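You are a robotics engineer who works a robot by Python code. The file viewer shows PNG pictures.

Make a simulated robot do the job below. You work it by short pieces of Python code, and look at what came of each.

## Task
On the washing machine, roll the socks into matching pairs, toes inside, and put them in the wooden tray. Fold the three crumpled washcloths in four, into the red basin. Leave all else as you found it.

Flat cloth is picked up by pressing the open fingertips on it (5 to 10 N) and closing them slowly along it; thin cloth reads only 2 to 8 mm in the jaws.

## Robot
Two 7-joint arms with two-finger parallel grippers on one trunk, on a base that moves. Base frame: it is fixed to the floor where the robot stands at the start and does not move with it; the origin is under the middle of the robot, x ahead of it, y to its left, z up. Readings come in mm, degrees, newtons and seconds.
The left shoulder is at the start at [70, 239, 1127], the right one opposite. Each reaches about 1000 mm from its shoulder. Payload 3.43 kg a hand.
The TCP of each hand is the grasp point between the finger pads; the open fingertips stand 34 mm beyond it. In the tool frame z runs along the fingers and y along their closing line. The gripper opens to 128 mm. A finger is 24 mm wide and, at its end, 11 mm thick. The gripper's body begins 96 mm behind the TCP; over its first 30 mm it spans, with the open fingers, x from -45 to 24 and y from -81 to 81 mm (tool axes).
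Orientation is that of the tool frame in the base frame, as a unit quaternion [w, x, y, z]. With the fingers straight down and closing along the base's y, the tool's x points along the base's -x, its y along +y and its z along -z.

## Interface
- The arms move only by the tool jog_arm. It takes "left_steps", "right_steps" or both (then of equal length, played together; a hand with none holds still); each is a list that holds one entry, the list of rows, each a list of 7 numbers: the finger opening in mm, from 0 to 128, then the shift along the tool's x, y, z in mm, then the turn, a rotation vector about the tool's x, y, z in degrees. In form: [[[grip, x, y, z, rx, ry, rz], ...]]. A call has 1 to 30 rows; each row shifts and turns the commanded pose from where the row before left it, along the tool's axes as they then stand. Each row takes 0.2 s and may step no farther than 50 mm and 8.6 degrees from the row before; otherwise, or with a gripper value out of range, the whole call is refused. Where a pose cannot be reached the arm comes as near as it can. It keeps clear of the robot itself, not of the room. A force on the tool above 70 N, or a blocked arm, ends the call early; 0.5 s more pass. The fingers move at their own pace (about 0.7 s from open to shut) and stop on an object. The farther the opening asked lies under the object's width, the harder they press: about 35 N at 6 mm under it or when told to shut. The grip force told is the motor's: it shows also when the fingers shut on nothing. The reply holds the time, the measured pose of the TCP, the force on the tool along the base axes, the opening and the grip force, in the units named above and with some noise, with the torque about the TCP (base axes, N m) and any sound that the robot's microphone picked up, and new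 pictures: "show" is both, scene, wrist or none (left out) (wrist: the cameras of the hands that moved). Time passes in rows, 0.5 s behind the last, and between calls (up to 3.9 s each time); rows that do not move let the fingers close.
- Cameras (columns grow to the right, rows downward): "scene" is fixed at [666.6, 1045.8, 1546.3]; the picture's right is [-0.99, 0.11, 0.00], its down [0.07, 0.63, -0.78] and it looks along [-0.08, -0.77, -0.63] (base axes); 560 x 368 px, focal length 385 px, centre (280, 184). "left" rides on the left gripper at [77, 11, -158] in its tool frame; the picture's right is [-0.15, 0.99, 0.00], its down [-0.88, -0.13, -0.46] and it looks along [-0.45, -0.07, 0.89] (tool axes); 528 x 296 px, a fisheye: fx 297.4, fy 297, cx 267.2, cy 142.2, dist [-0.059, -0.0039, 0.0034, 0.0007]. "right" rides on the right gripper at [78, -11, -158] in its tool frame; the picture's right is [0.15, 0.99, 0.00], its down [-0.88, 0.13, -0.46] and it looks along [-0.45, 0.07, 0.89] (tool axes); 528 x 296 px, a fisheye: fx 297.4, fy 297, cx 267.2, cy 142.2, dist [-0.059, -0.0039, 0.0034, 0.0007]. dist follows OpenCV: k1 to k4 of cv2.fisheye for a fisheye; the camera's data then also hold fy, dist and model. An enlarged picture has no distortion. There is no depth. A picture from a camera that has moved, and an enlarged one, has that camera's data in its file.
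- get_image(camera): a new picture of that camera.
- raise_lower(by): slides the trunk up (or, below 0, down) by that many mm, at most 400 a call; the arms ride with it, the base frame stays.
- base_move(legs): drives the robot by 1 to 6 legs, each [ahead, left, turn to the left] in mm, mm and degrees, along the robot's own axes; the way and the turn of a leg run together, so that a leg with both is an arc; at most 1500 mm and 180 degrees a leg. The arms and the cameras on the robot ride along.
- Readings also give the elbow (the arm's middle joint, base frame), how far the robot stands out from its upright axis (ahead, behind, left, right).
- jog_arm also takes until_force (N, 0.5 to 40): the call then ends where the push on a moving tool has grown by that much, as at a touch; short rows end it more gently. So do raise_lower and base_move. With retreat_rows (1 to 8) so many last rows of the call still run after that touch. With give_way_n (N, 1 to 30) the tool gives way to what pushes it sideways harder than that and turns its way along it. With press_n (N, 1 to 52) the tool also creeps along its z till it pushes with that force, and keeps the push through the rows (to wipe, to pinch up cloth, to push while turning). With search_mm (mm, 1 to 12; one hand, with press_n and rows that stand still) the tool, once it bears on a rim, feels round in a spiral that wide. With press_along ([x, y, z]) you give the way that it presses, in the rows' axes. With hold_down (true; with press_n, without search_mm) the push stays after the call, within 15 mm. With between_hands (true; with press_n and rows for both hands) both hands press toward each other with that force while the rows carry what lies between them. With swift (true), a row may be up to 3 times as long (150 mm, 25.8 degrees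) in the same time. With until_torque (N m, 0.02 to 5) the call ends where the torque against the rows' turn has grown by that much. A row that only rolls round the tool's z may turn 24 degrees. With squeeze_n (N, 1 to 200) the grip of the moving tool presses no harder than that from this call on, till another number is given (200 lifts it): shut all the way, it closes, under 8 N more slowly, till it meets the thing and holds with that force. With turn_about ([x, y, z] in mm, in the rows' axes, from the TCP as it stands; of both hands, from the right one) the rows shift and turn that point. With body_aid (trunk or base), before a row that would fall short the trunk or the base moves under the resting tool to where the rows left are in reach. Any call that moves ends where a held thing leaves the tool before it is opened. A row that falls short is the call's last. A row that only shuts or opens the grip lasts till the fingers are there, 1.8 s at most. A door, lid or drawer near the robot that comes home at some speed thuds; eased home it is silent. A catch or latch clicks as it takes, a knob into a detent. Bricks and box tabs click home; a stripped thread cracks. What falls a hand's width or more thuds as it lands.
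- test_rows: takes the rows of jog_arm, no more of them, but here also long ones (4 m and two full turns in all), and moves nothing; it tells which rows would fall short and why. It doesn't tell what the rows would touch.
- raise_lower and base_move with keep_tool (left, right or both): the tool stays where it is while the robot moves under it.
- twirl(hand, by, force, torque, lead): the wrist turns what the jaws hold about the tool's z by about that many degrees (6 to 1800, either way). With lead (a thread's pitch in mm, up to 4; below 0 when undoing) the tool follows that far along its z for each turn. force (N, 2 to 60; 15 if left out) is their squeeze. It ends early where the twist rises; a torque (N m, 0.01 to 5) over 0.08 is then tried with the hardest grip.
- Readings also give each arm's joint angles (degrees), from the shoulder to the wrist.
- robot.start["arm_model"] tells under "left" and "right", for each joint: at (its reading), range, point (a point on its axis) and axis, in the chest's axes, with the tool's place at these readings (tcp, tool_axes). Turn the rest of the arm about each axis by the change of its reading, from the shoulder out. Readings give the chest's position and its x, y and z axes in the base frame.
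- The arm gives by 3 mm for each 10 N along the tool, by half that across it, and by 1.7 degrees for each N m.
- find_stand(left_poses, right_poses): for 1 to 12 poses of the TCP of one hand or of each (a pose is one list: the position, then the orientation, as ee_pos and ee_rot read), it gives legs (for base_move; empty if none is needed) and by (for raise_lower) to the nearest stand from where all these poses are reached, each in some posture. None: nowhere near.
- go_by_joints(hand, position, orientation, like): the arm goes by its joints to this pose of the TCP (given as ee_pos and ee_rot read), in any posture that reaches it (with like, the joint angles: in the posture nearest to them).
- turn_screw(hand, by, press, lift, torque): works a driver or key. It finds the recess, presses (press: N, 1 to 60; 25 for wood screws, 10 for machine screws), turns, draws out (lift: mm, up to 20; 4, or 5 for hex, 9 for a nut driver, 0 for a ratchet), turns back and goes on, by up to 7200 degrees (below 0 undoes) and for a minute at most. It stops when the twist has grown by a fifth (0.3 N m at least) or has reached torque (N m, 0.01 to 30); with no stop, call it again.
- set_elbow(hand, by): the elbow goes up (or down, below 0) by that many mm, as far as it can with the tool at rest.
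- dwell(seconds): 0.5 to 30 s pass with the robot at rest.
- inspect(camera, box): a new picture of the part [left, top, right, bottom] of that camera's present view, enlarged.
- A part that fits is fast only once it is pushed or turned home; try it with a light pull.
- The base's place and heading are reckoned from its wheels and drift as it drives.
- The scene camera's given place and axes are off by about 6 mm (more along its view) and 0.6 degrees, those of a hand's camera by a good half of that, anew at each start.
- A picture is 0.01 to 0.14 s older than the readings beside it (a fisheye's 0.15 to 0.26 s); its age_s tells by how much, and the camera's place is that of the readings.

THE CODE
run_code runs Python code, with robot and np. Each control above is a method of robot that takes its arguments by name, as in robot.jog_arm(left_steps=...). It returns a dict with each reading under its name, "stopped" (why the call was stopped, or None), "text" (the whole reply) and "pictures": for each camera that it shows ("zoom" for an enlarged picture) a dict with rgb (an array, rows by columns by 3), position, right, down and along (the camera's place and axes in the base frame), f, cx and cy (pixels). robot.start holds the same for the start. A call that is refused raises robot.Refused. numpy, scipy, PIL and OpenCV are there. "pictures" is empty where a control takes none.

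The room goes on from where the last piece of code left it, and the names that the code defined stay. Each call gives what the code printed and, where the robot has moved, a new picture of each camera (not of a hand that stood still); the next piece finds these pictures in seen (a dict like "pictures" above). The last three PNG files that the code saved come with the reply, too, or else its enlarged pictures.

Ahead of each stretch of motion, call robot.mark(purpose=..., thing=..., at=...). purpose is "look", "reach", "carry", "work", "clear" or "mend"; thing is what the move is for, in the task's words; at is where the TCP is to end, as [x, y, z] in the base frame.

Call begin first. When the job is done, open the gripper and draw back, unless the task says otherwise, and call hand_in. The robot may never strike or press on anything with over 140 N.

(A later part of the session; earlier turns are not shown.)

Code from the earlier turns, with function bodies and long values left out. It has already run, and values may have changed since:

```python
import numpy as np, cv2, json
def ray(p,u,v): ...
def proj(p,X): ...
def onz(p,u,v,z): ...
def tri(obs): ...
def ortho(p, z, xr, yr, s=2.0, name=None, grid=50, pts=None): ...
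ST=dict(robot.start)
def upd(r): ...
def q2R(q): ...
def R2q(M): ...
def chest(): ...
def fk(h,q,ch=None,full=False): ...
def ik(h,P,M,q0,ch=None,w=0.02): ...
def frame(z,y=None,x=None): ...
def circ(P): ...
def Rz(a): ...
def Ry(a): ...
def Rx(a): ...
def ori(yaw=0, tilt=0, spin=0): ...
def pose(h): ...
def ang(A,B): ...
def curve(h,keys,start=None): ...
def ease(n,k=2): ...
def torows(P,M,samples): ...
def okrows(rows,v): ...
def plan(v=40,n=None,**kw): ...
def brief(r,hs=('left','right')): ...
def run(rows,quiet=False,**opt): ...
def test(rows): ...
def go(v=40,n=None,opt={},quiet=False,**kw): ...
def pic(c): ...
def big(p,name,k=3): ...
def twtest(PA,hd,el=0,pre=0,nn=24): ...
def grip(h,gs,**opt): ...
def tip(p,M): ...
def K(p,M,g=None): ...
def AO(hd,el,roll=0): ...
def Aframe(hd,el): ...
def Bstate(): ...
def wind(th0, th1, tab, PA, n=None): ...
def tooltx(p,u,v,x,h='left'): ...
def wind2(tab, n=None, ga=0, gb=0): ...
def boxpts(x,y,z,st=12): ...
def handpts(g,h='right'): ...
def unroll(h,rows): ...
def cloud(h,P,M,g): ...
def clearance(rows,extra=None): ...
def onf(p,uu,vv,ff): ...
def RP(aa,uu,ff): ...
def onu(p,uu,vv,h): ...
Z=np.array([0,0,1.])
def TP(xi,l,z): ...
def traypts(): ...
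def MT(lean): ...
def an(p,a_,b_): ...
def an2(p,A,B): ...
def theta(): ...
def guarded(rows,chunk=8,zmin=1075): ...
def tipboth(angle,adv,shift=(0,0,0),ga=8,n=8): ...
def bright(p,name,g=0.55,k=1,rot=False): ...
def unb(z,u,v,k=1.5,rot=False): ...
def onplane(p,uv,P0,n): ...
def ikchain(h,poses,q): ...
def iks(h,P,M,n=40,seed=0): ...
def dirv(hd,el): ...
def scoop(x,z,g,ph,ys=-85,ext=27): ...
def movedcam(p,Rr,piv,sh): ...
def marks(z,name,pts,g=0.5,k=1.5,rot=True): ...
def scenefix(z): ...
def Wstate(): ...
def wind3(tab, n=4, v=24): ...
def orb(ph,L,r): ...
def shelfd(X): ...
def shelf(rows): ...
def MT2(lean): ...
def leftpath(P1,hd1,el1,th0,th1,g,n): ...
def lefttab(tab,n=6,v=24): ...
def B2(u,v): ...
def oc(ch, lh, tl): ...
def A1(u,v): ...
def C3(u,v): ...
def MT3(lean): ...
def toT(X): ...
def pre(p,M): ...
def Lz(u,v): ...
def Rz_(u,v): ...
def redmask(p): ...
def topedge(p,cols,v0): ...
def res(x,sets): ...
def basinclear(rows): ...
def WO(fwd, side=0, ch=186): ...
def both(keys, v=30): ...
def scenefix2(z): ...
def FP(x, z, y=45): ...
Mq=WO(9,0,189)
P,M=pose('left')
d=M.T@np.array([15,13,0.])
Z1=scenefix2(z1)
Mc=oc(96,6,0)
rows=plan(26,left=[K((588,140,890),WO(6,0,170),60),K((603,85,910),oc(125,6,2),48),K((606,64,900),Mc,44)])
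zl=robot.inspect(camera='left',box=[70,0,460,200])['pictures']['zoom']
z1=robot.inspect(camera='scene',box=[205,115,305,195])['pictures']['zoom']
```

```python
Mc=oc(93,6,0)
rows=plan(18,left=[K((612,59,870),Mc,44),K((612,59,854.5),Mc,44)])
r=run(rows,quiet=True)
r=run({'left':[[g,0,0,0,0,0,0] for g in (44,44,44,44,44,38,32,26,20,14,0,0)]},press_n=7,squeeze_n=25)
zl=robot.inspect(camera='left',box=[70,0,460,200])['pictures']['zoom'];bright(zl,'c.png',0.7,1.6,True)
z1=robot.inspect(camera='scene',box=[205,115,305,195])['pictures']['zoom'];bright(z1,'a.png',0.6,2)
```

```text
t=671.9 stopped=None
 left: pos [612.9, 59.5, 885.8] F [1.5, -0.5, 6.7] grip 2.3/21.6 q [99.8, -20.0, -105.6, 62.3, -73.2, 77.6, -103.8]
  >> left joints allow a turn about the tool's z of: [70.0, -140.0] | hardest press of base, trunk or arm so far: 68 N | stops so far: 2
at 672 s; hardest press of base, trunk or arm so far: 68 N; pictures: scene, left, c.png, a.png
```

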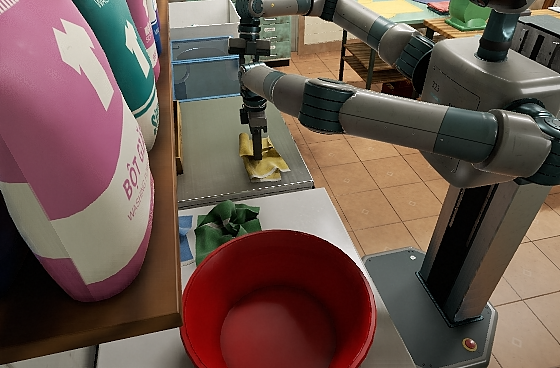

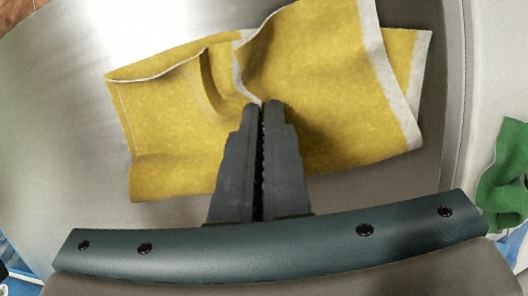

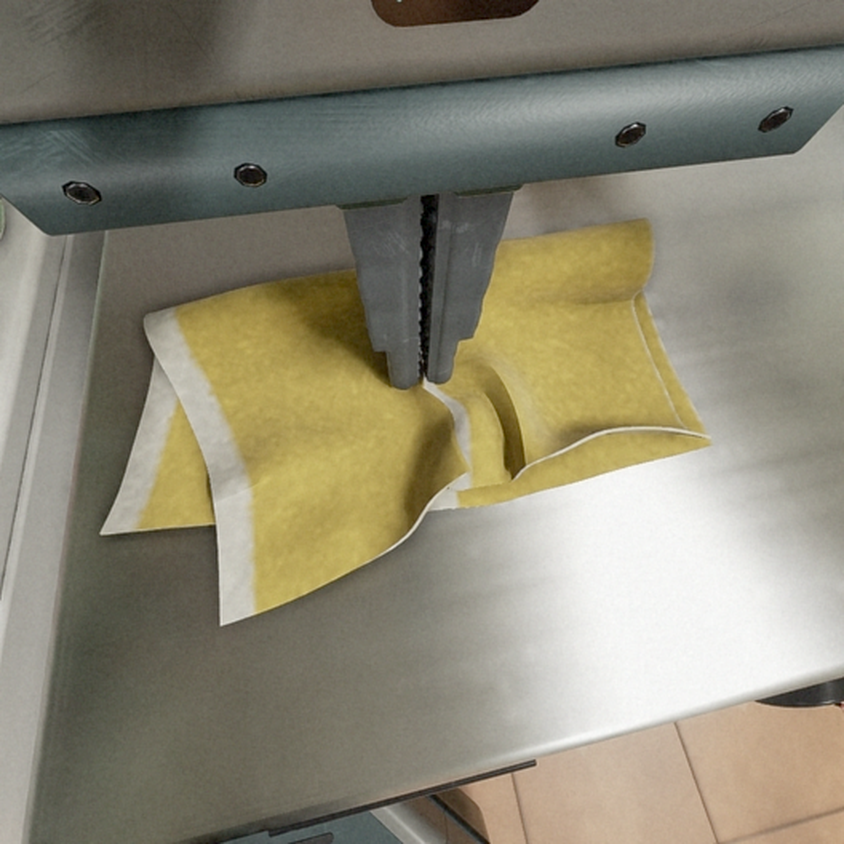

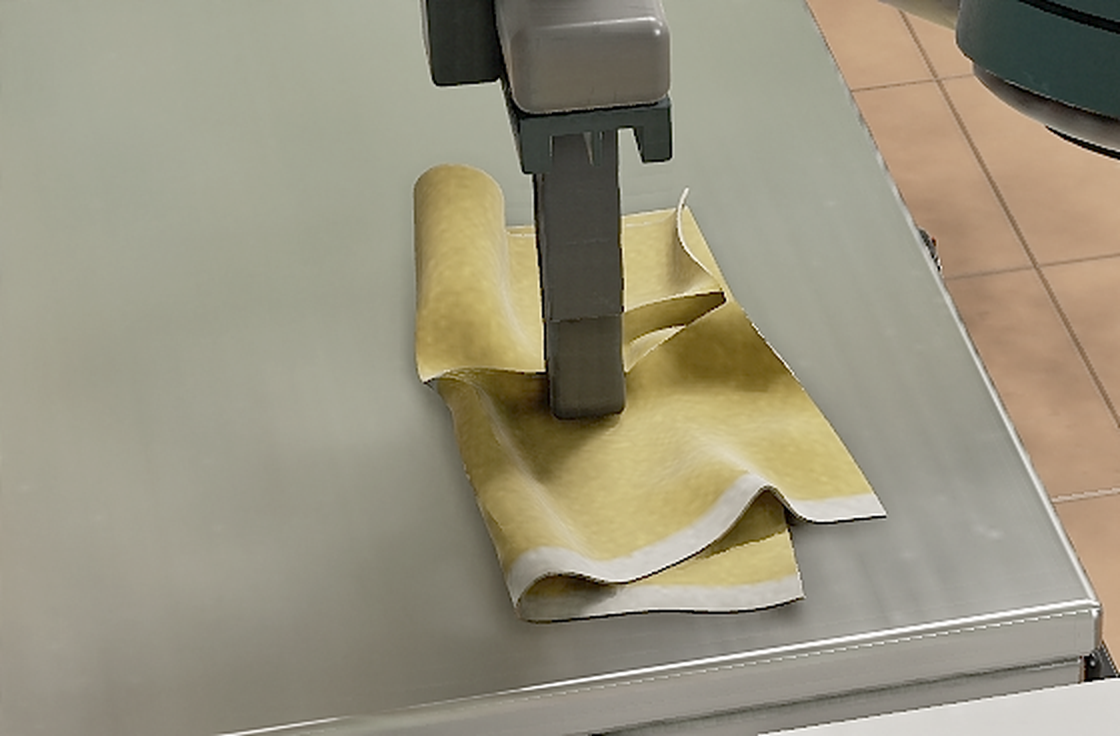

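```python
robot.mark(purpose='mend',thing='yellow washcloth',at=[613,59,886])
r=run({'left':[[g,0,0,0,0,0,0] for g in (8,16,24,32,40,46,46)]},press_n=5)
zl=robot.inspect(camera='left',box=[70,0,460,200])['pictures']['zoom'];bright(zl,'c.png',0.7,1.6,True)
z1=robot.inspect(camera='scene',box=[205,115,305,195])['pictures']['zoom'];bright(z1,'a.png',0.6,2)
ortho(zl,854,(500,720),(-100,220),s=3,name='o.png',grid=20)
```

```text
t=674.5 stopped=None
 left: pos [612.7, 59.5, 885.9] F [2.0, -0.5, 4.6] grip 45.5/0.1 q [99.8, -19.9, -105.5, 62.5, -73.3, 77.6, -103.6]
  >> left joints allow a turn about the tool's z of: [70.0, -140.0] | hardest press of base, trunk or arm so far: 68 N | stops so far: 2
at 675 s; hardest press of base, trunk or arm so far: 68 N; pictures: scene, left, c.png, a.png, o.png
```

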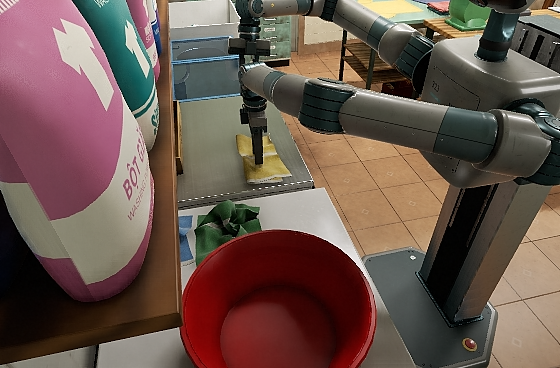

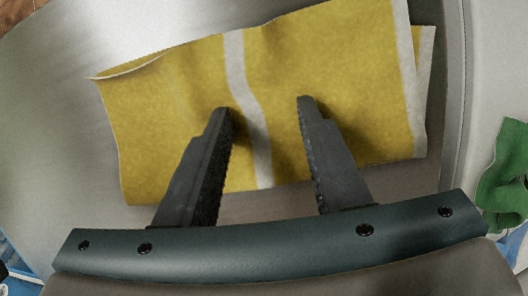

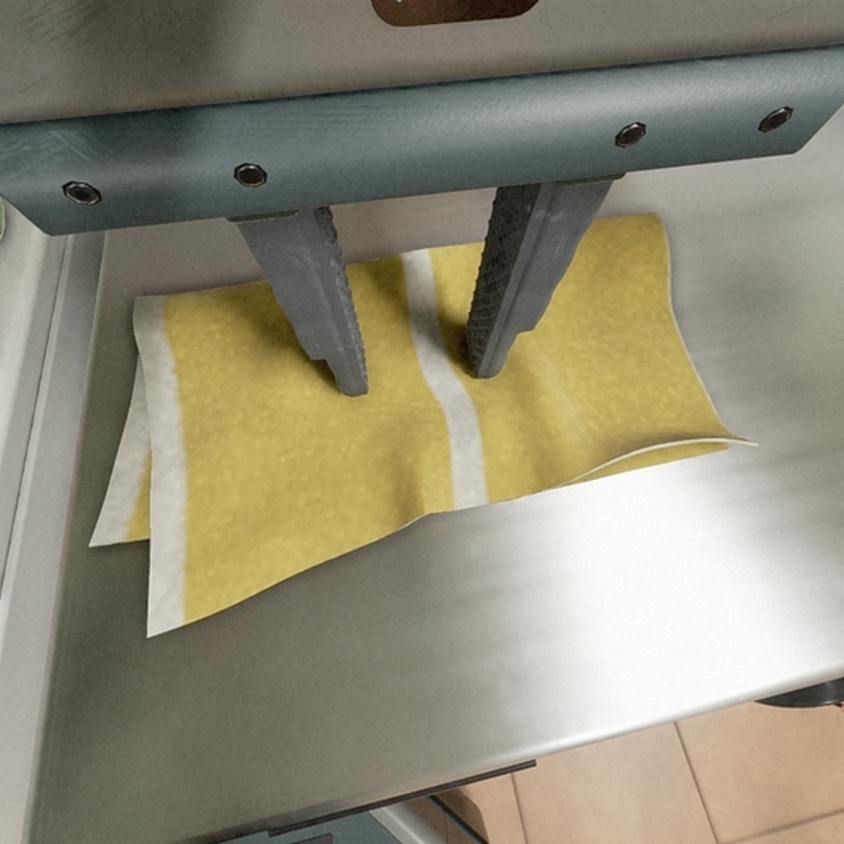

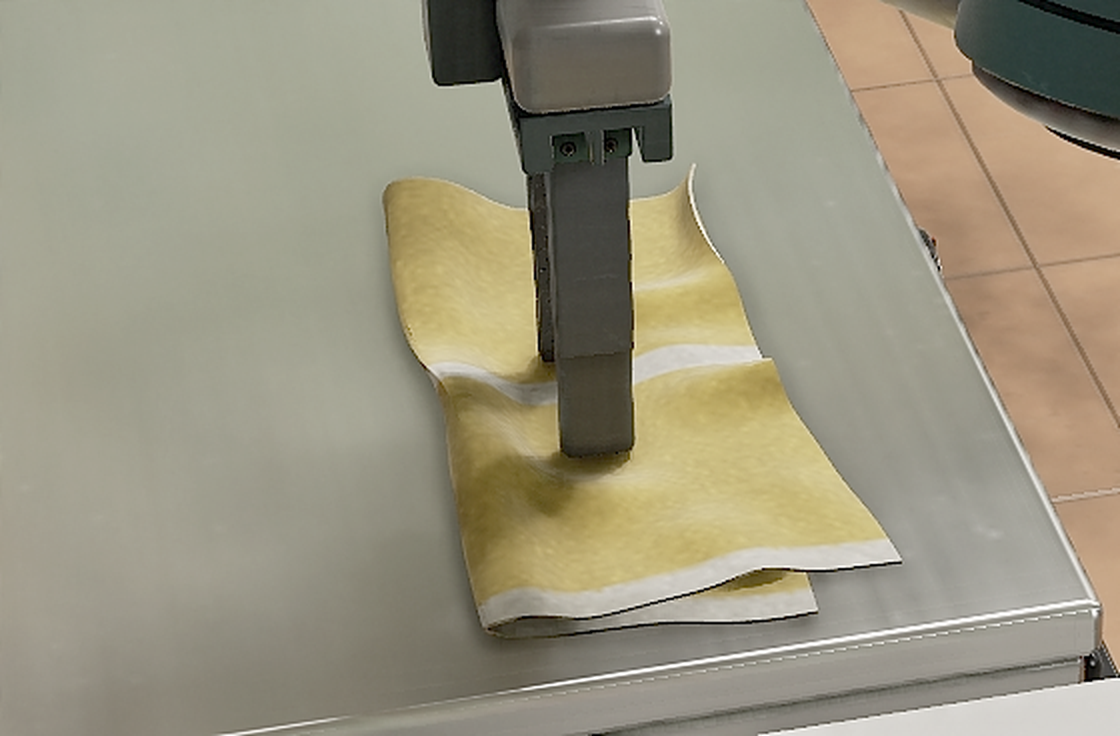

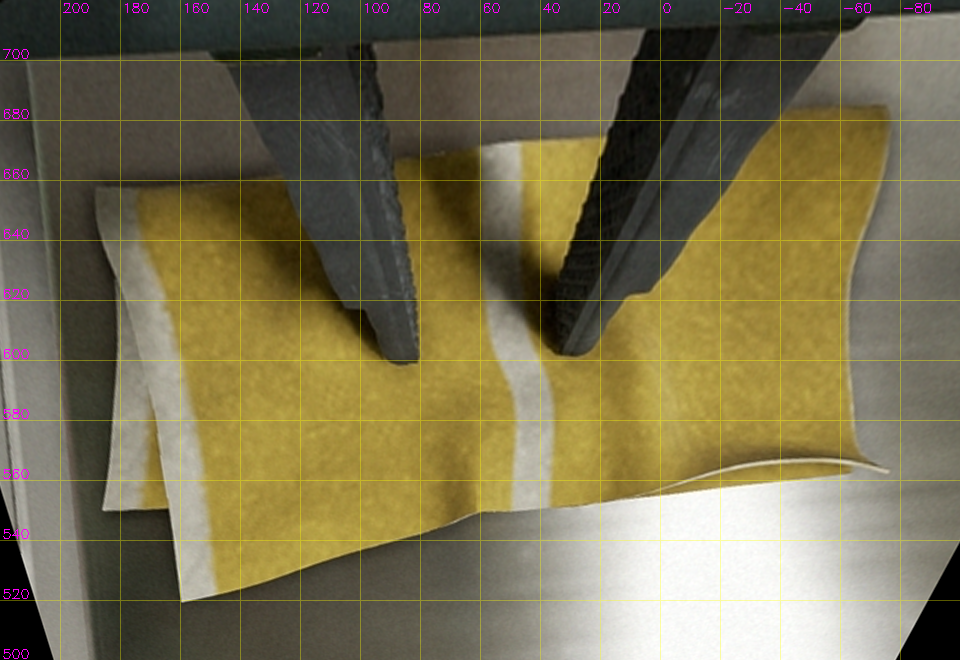

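```python
def CO(fwd,side,ch=90):
    # camera toward the robot, closing line along heading ch; lean forward by fwd, toward the left by side
    e=dirv(ch-90,0);l_=dirv(ch,0)
    z=-Z*np.cos(np.radians(fwd))+e*np.sin(np.radians(fwd));z=z*np.cos(np.radians(side))+l_*np.sin(np.radians(side))
    return frame(z,y=l_)
Me=CO(12,2,91)
rows=plan(24,left=[K((613,52,882),CO(3,0,92),46),K((620,-20,890),CO(9,1,91),44),K((624,-46,875),Me,44),K((624,-46,860),Me,44)],right=[K((640,-215,965),WO(6,22,186),36)])
print([c[0] for c in clearance(rows)]);test(rows)
robot.mark(purpose='reach',thing='yellow washcloth',at=[617,-47,887])
r=run(rows)
zl=robot.inspect(camera='left',box=[170,20,370,180])['pictures']['zoom'];bright(zl,'c.png',0.7,1.6,True)
zr=robot.inspect(camera='right',box=[190,100,350,220])['pictures']['zoom'];bright(zr,'b.png',0.6,1.5,True)
```

```text
[97, 106, 109, 98, 87, 74, 74, 76]
left hand would fall short: row 4, 5, 6, 7 (row 4: joint 2 at its end (1 is at the shoulder); short by 15.0 mm and 1.0 degrees; no clear posture reaches the last pose from here; it does with the base 0.0 mm ahead and -100.0 to the left; it does with the tool turned by [-29.0, -1.0, -6.0] degrees about the base axes; with body_aid the robot looks for a place from which the rows are in reach)
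t=676.5 stopped=None
 left: pos [612.4, 27.1, 917.9] F [1.2, -0.8, -0.9] grip 46.2/0.0 q [93.8, -23.0, -90.4, 59.6, -91.2, 89.4, -101.6]
 right: pos [630.2, -181.6, 1001.5] F [-0.7, 0.1, 1.2] grip 32.3/0.1 q [117.7, 76.7, -108.8, 95.8, -67.2, 84.8, 109.9]
  >> left hand out of reach, approached as far as the arm can: row 4 (row 4: joint 2 at its end (1 is at the shoulder); short by 15.0 mm and 1.0 degrees) | left joints allow a turn about the tool's z of: [70.0, -270.0] | right joints allow a turn about the tool's z of: [60.0, -280.0] | hardest press of base, trunk or arm so far: 68 N | stops so far: 2
at 676 s; hardest press of base, trunk or arm so far: 68 N; pictures: scene, right, left, c.png, b.png
```

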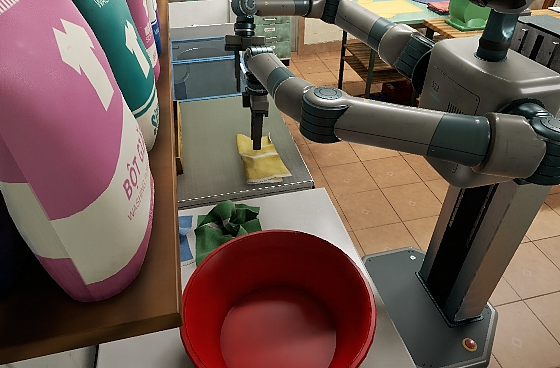

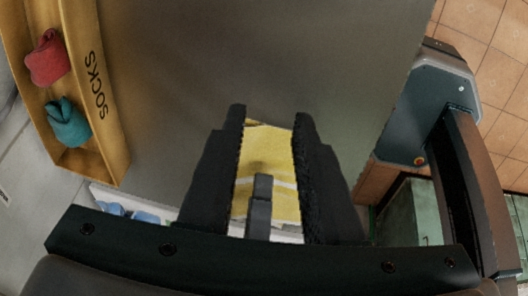

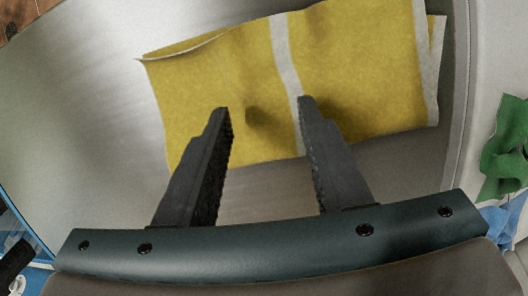

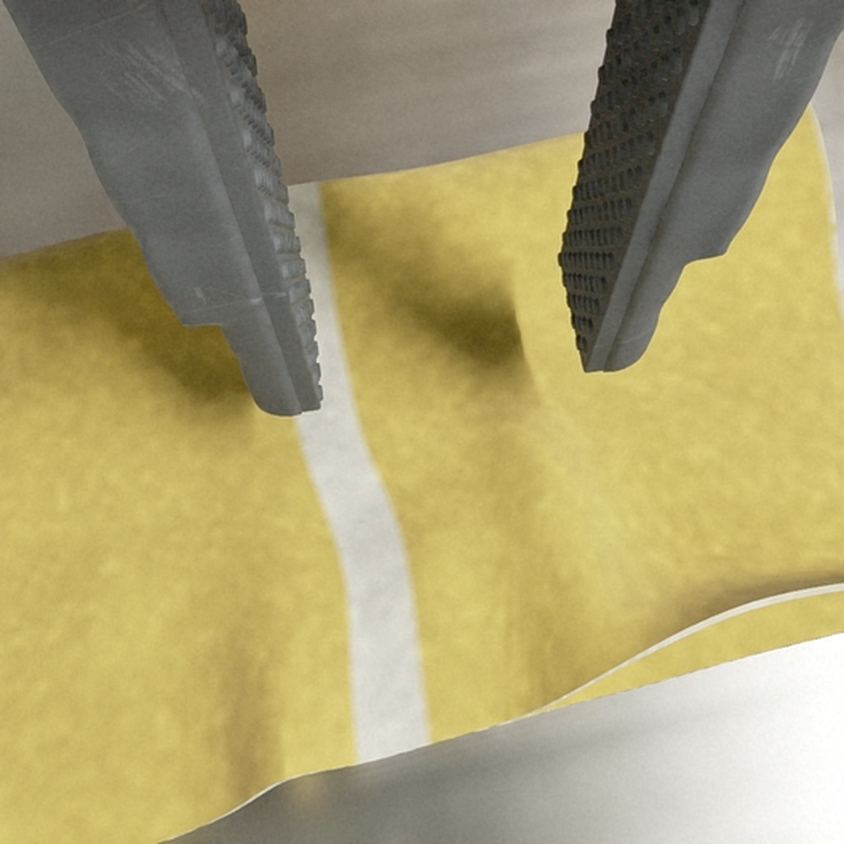

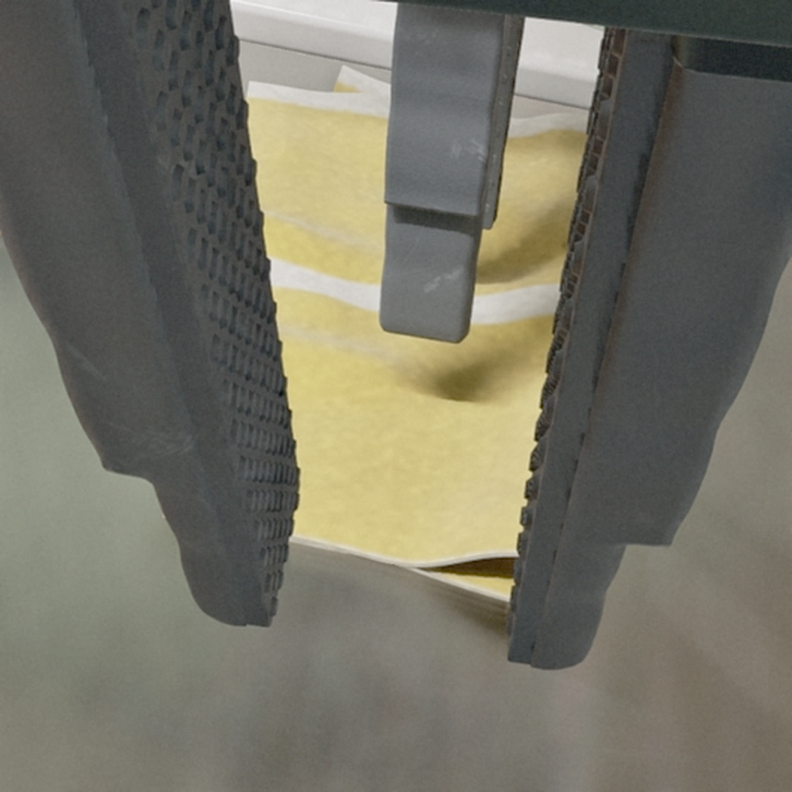

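```python
def safe(rows,**opt):
    n=len(next(iter(rows.values())))
    t=robot.test_rows(**{h+'_steps':[x[:30]] for h,x in rows.items()})['text']
    c=min(x[0] for x in clearance(rows));s=min(min(v) for v in shelf(rows).values());b=min(min(v) for v in basinclear(rows).values())
    print(f'rows {n}; hands {c}, shelf {s}, basin {b};',t[:260])
    if 'every row is in reach' not in t or c<12 or s<25 or b<8:
        print('NOT RUN');return None
    return run(rows,**opt)
Mk=CO(0,0,101)
rows=plan(26,left=[K((570,105,892),CO(0,0,97),36),K((537,139,880),Mk,32),K((536,140,862),Mk,32)])
robot.mark(purpose='mend',thing='yellow washcloth',at=[536,140,886])
r=safe(rows)
zl=robot.inspect(camera='left',box=[170,20,370,180])['pictures']['zoom'];bright(zl,'c.png',0.7,1.6,True)
ortho(zl,852,(500,660),(60,220),s=4,name='o.png',grid=20)
```

```text
rows 8; hands 120, shelf 196, basin 253; every row is in reach
t=678.6 stopped=None
 left: pos [535.7, 140.0, 895.6] F [1.2, -0.5, -0.3] grip 32.3/0.1 q [91.1, -4.8, -90.3, 92.6, -89.1, 89.2, -77.7]
  >> left joints allow a turn about the tool's z of: [90.0, -250.0] | hardest press of base, trunk or arm so far: 68 N | stops so far: 2
at 679 s; hardest press of base, trunk or arm so far: 68 N; pictures: scene, left, c.png, o.png
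```

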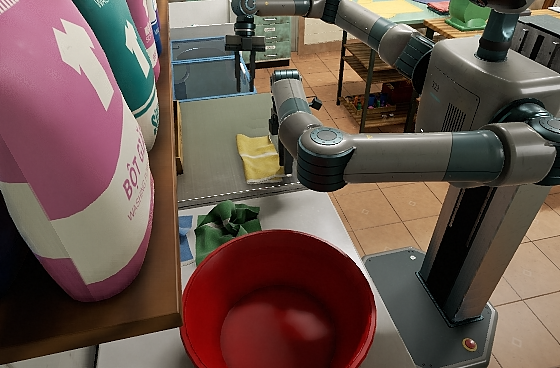

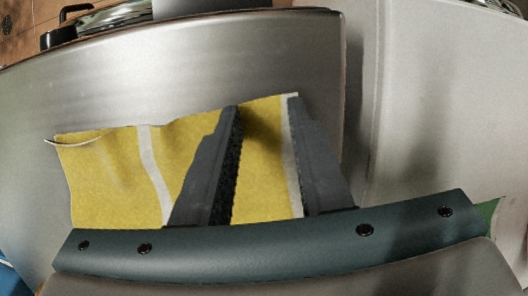

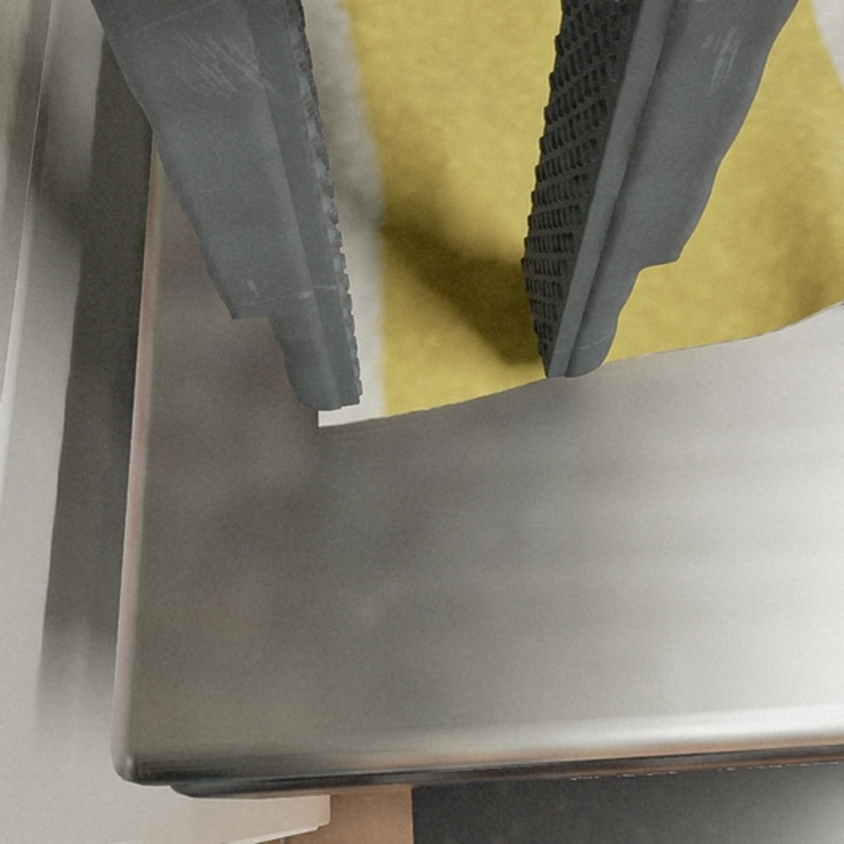

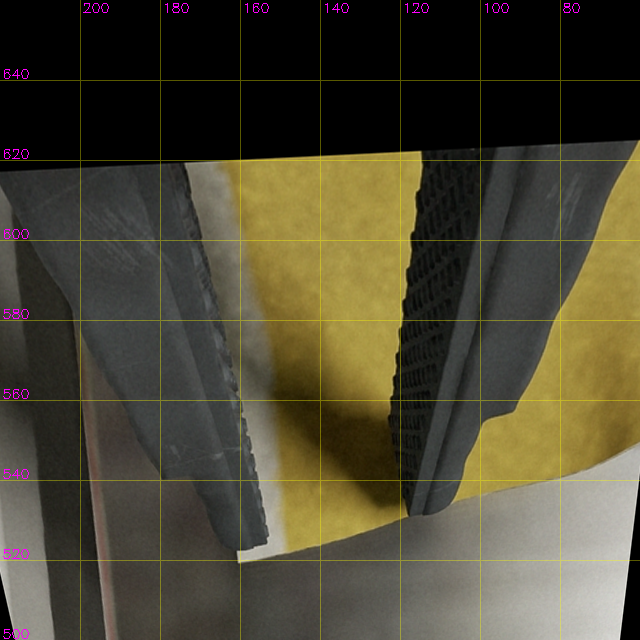

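```python
rows=plan(10,n=2,left=[K((540,140,853),Mk,32)]);r=run(rows,quiet=True)
r=run({'left':[[g,0,0,0,0,0,0] for g in (32,32,32,32,32,27,22,17,12,0,0)]},press_n=6,squeeze_n=20)
if ST['left_grip_width']>1.2:
    rows=plan(14,left=[K((546,141,882),CO(0,0,98),0),K((562,150,884),CO(0,0,92),0),K((567,151,860),CO(0,0,90),0)])
    r=safe(rows)
zl=robot.inspect(camera='left',box=[60,20,400,220])['pictures']['zoom'];bright(zl,'c.png',0.7,1.8,True)
z1=robot.inspect(camera='scene',box=[205,115,305,195])['pictures']['zoom'];bright(z1,'a.png',0.6,2)
ortho(zl,853,(500,700),(-80,220),s=3,name='o.png',grid=20)
```

```text
t=691.9 stopped=None
 left: pos [540.5, 139.1, 885.9] F [0.1, -0.2, 6.2] grip 0.0/2.0 q [90.6, -5.2, -91.2, 91.7, -90.1, 88.7, -78.3]
  >> left joints allow a turn about the tool's z of: [90.0, -250.0] | hardest press of base, trunk or arm so far: 68 N | stops so far: 2
at 692 s; hardest press of base, trunk or arm so far: 68 N; pictures: scene, left, c.png, a.png, o.png
```

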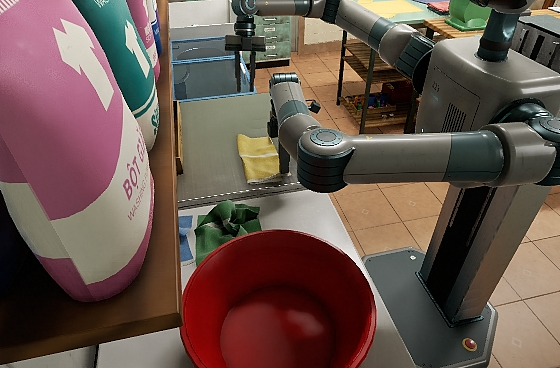

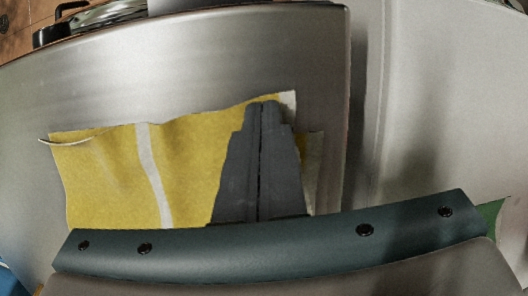

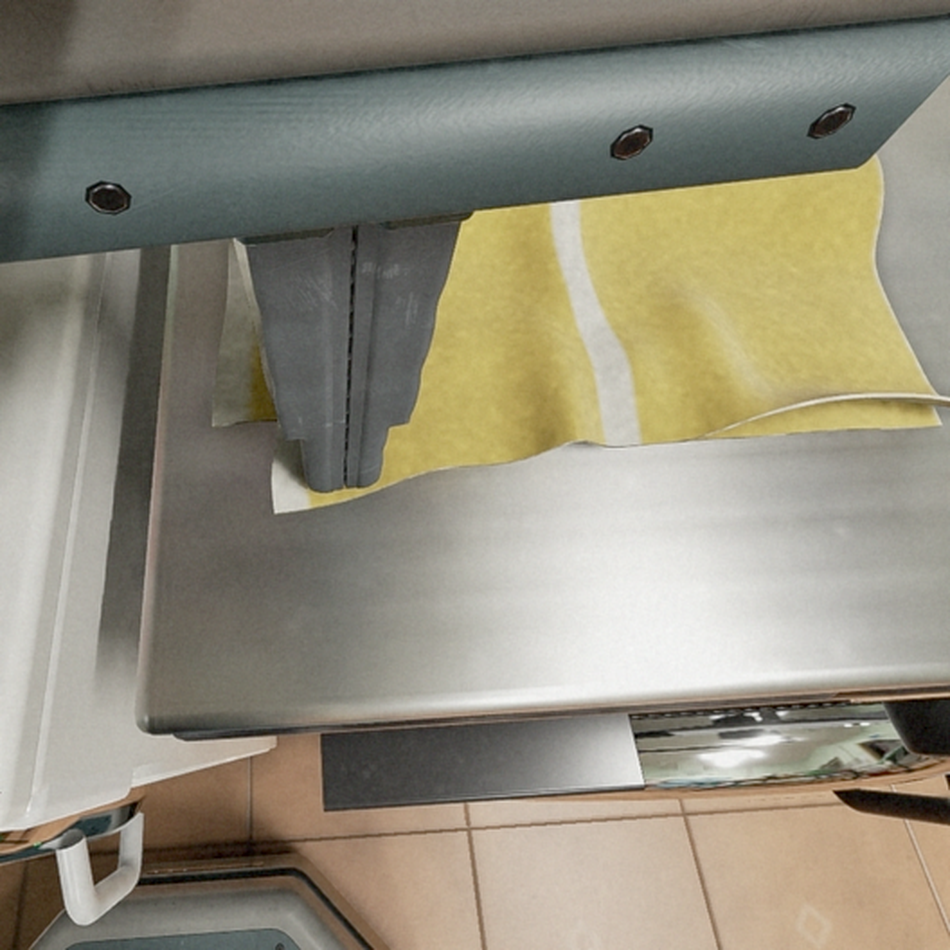

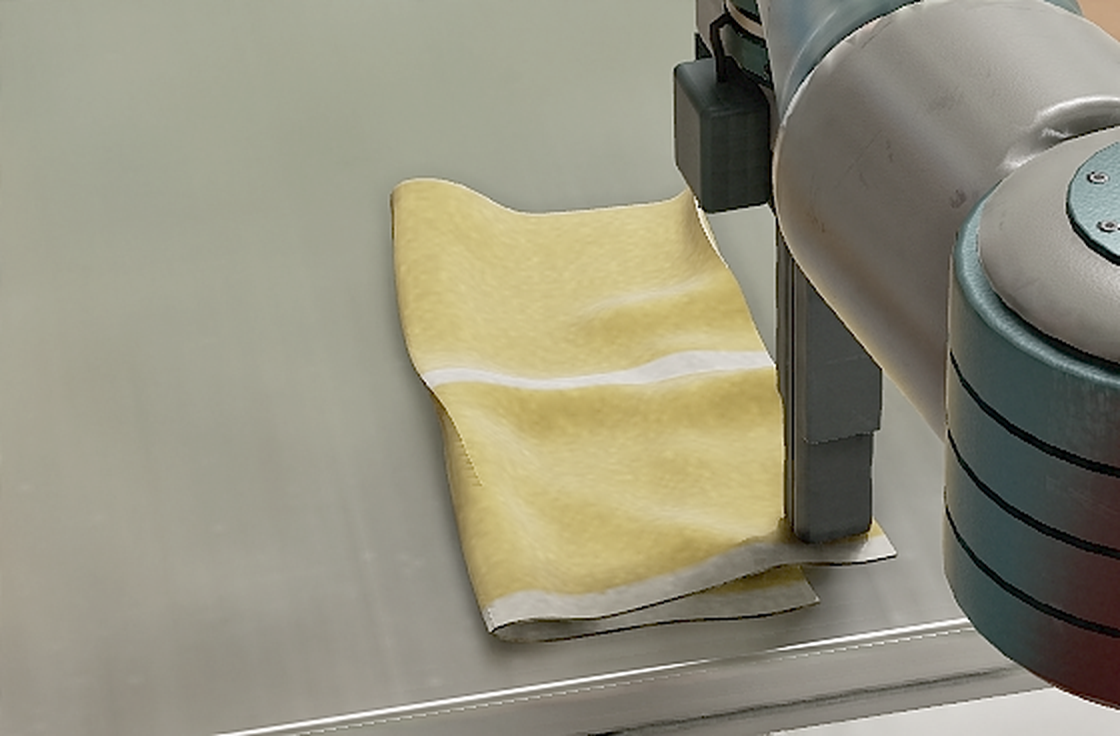

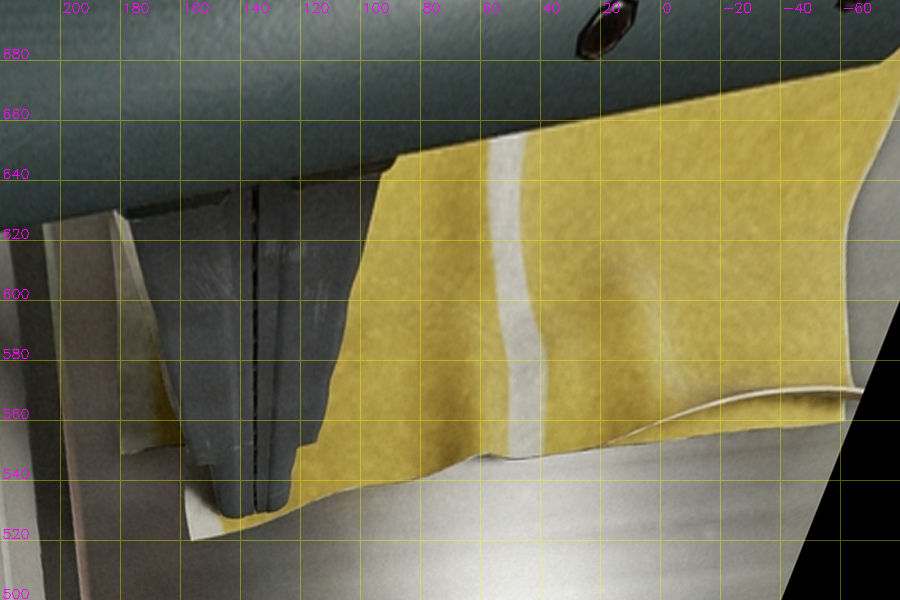

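```python
Mk=CO(0,-1,99)
P,M=pose('left')
rows=torows(P,M,[(P+np.array([0,0,5]),M,0),(P+np.array([-1,0,12]),M,24),(tip((537,138.5,862),Mk),Mk,46),(tip((537,138.5,862),Mk),Mk,46),(tip((537,138.5,853),Mk),Mk,46)])
r=run({'left':rows},quiet=True)
r=run({'left':[[46,0,0,0,0,0,0]]*4},press_n=7)
zl=robot.inspect(camera='left',box=[170,20,370,180])['pictures']['zoom'];bright(zl,'c.png',0.7,1.4,True)
```

```text
t=694.4 stopped=None
 left: pos [536.5, 139.7, 885.8] F [0.8, -0.7, 7.0] grip 45.9/0.1 q [90.3, -4.6, -91.0, 92.8, -90.2, 88.2, -79.7]
  >> left joints allow a turn about the tool's z of: [90.0, -250.0] | hardest press of base, trunk or arm so far: 68 N | stops so far: 2
at 694 s; hardest press of base, trunk or arm so far: 68 N; pictures: scene, left, c.png
```

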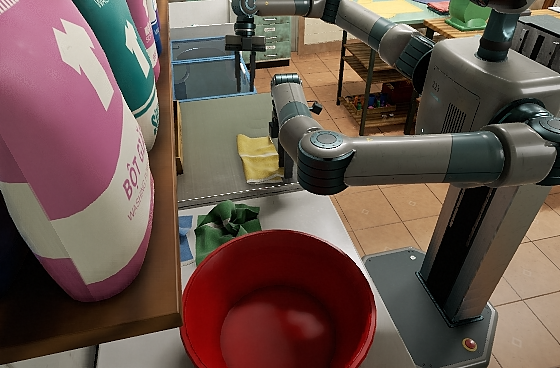

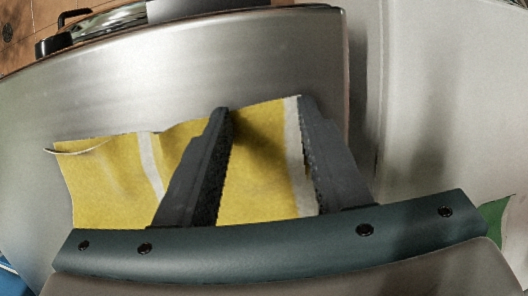

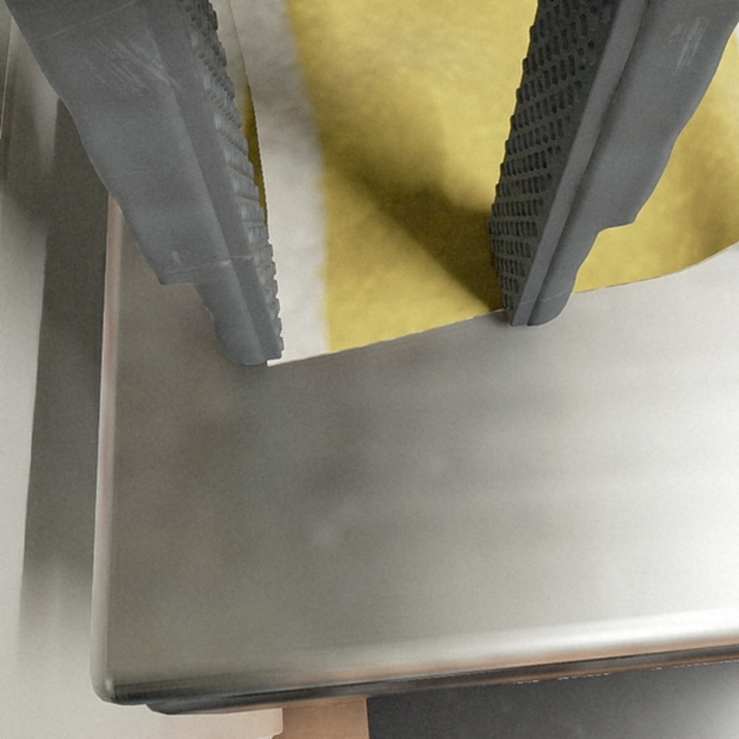

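```python
pl=pic('left');ps=pic('scene');pr=pic('right')
big(pl,'a.png');big(ps,'b.png');big(pr,'c.png')
```

```text
at 694 s; hardest press of base, trunk or arm so far: 68 N; pictures: a.png, b.png, c.png
```

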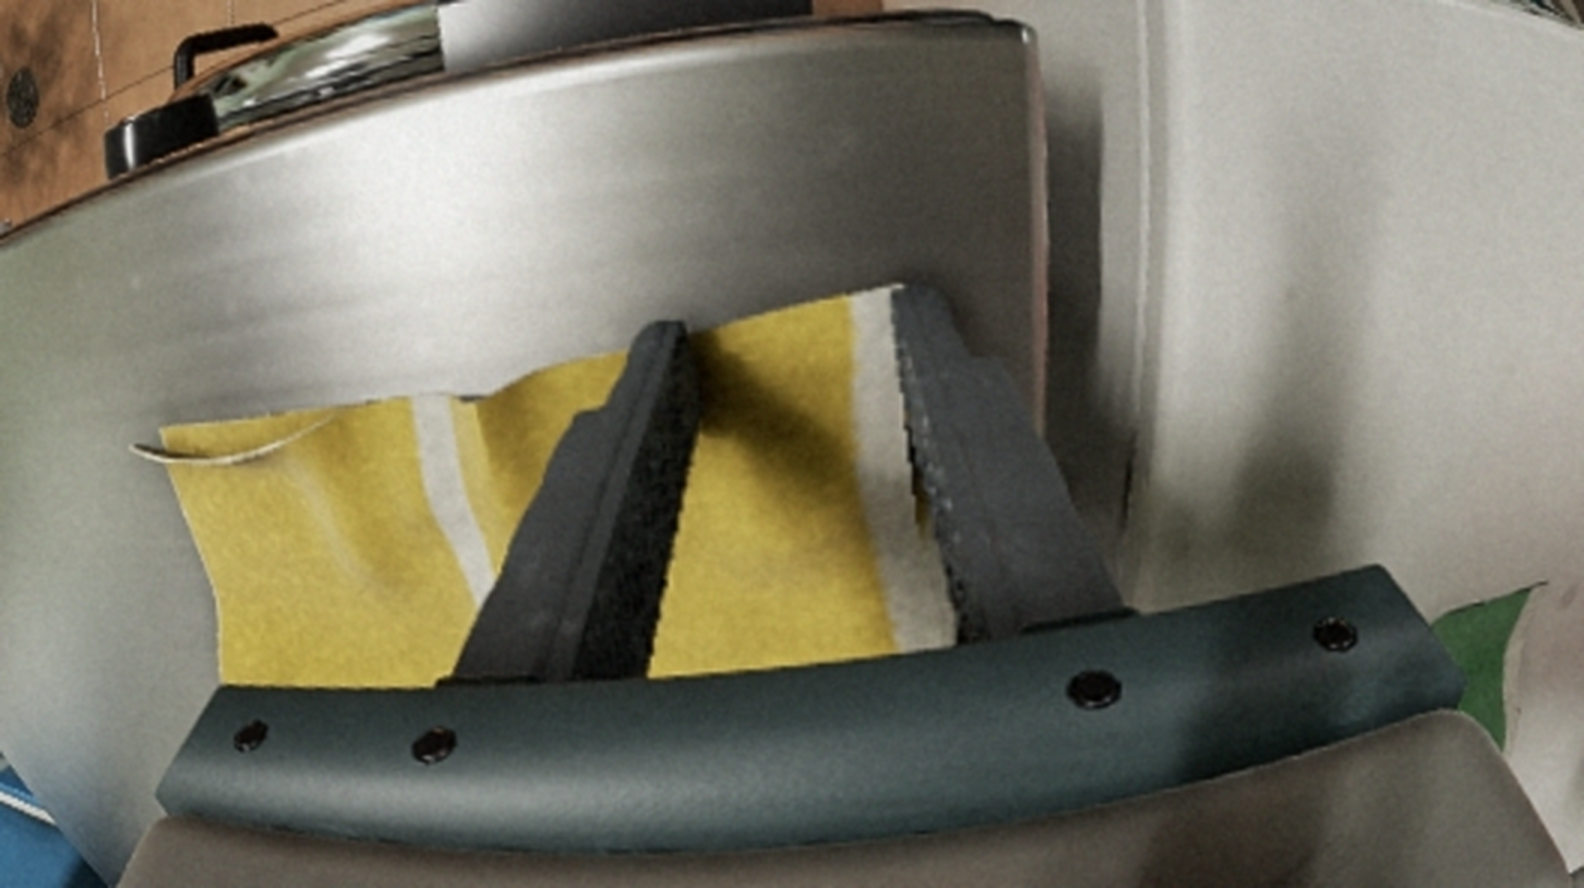

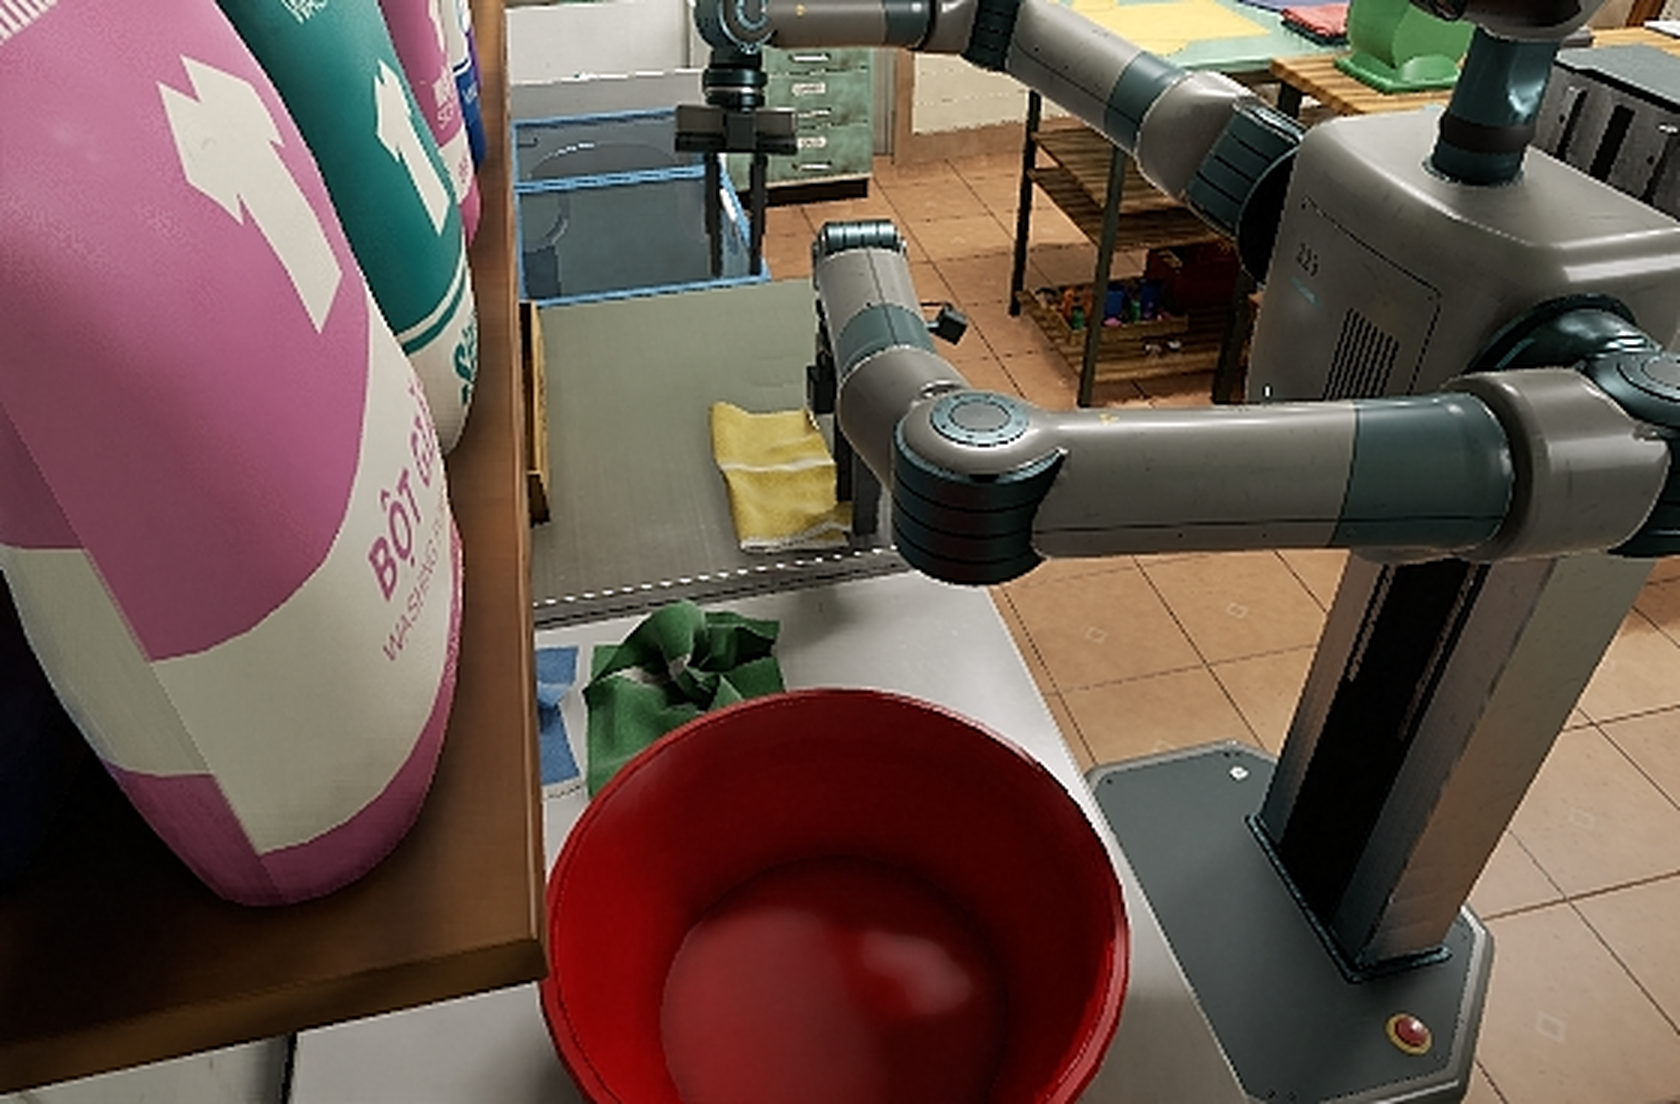

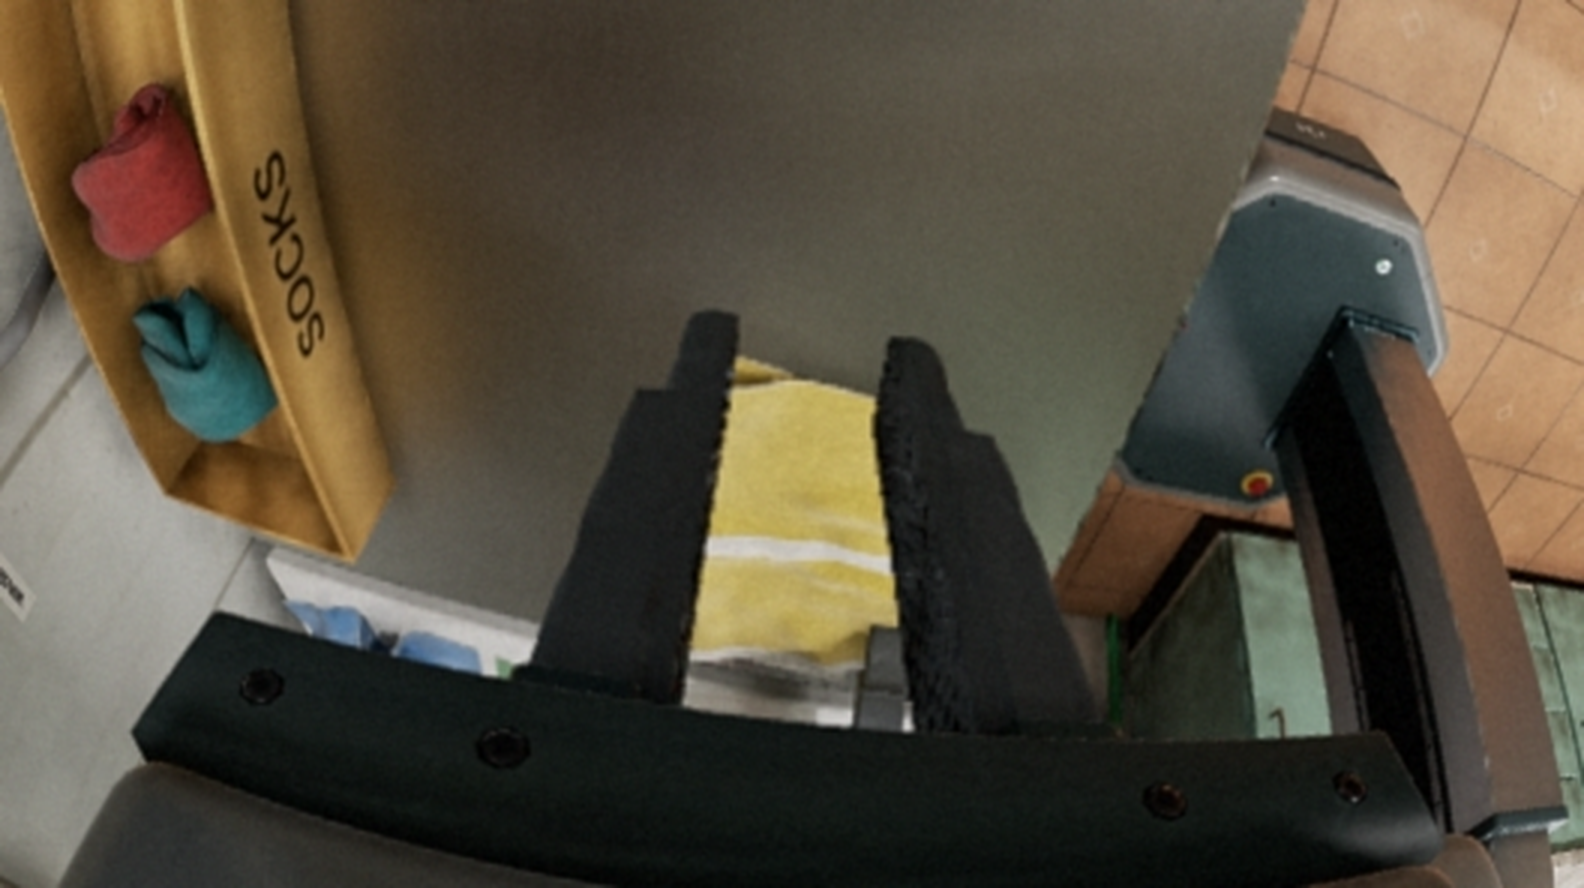

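```python
robot.mark(purpose='reach',thing='yellow washcloth corner',at=[536.5,139.7,885.8])
r=grip('left',[46,38,30,22,14,0,0],press_n=7,squeeze_n=20)
pl=pic('left');big(pl,'a.png',2)
z=robot.inspect(camera='scene',box=[220,115,320,200])['pictures']['zoom'];bright(z,'b.png',0.8,1.5)
```

```text
t=697.5 stopped=None
 left: pos [536.4, 139.2, 885.7] F [0.1, -0.1, 7.0] grip 2.6/21.5 q [90.3, -4.6, -90.9, 92.9, -90.3, 88.0, -79.8]
  >> left joints allow a turn about the tool's z of: [90.0, -250.0] | hardest press of base, trunk or arm so far: 68 N | stops so far: 2
at 698 s; hardest press of base, trunk or arm so far: 68 N; pictures: scene, left, a.png, b.png
```

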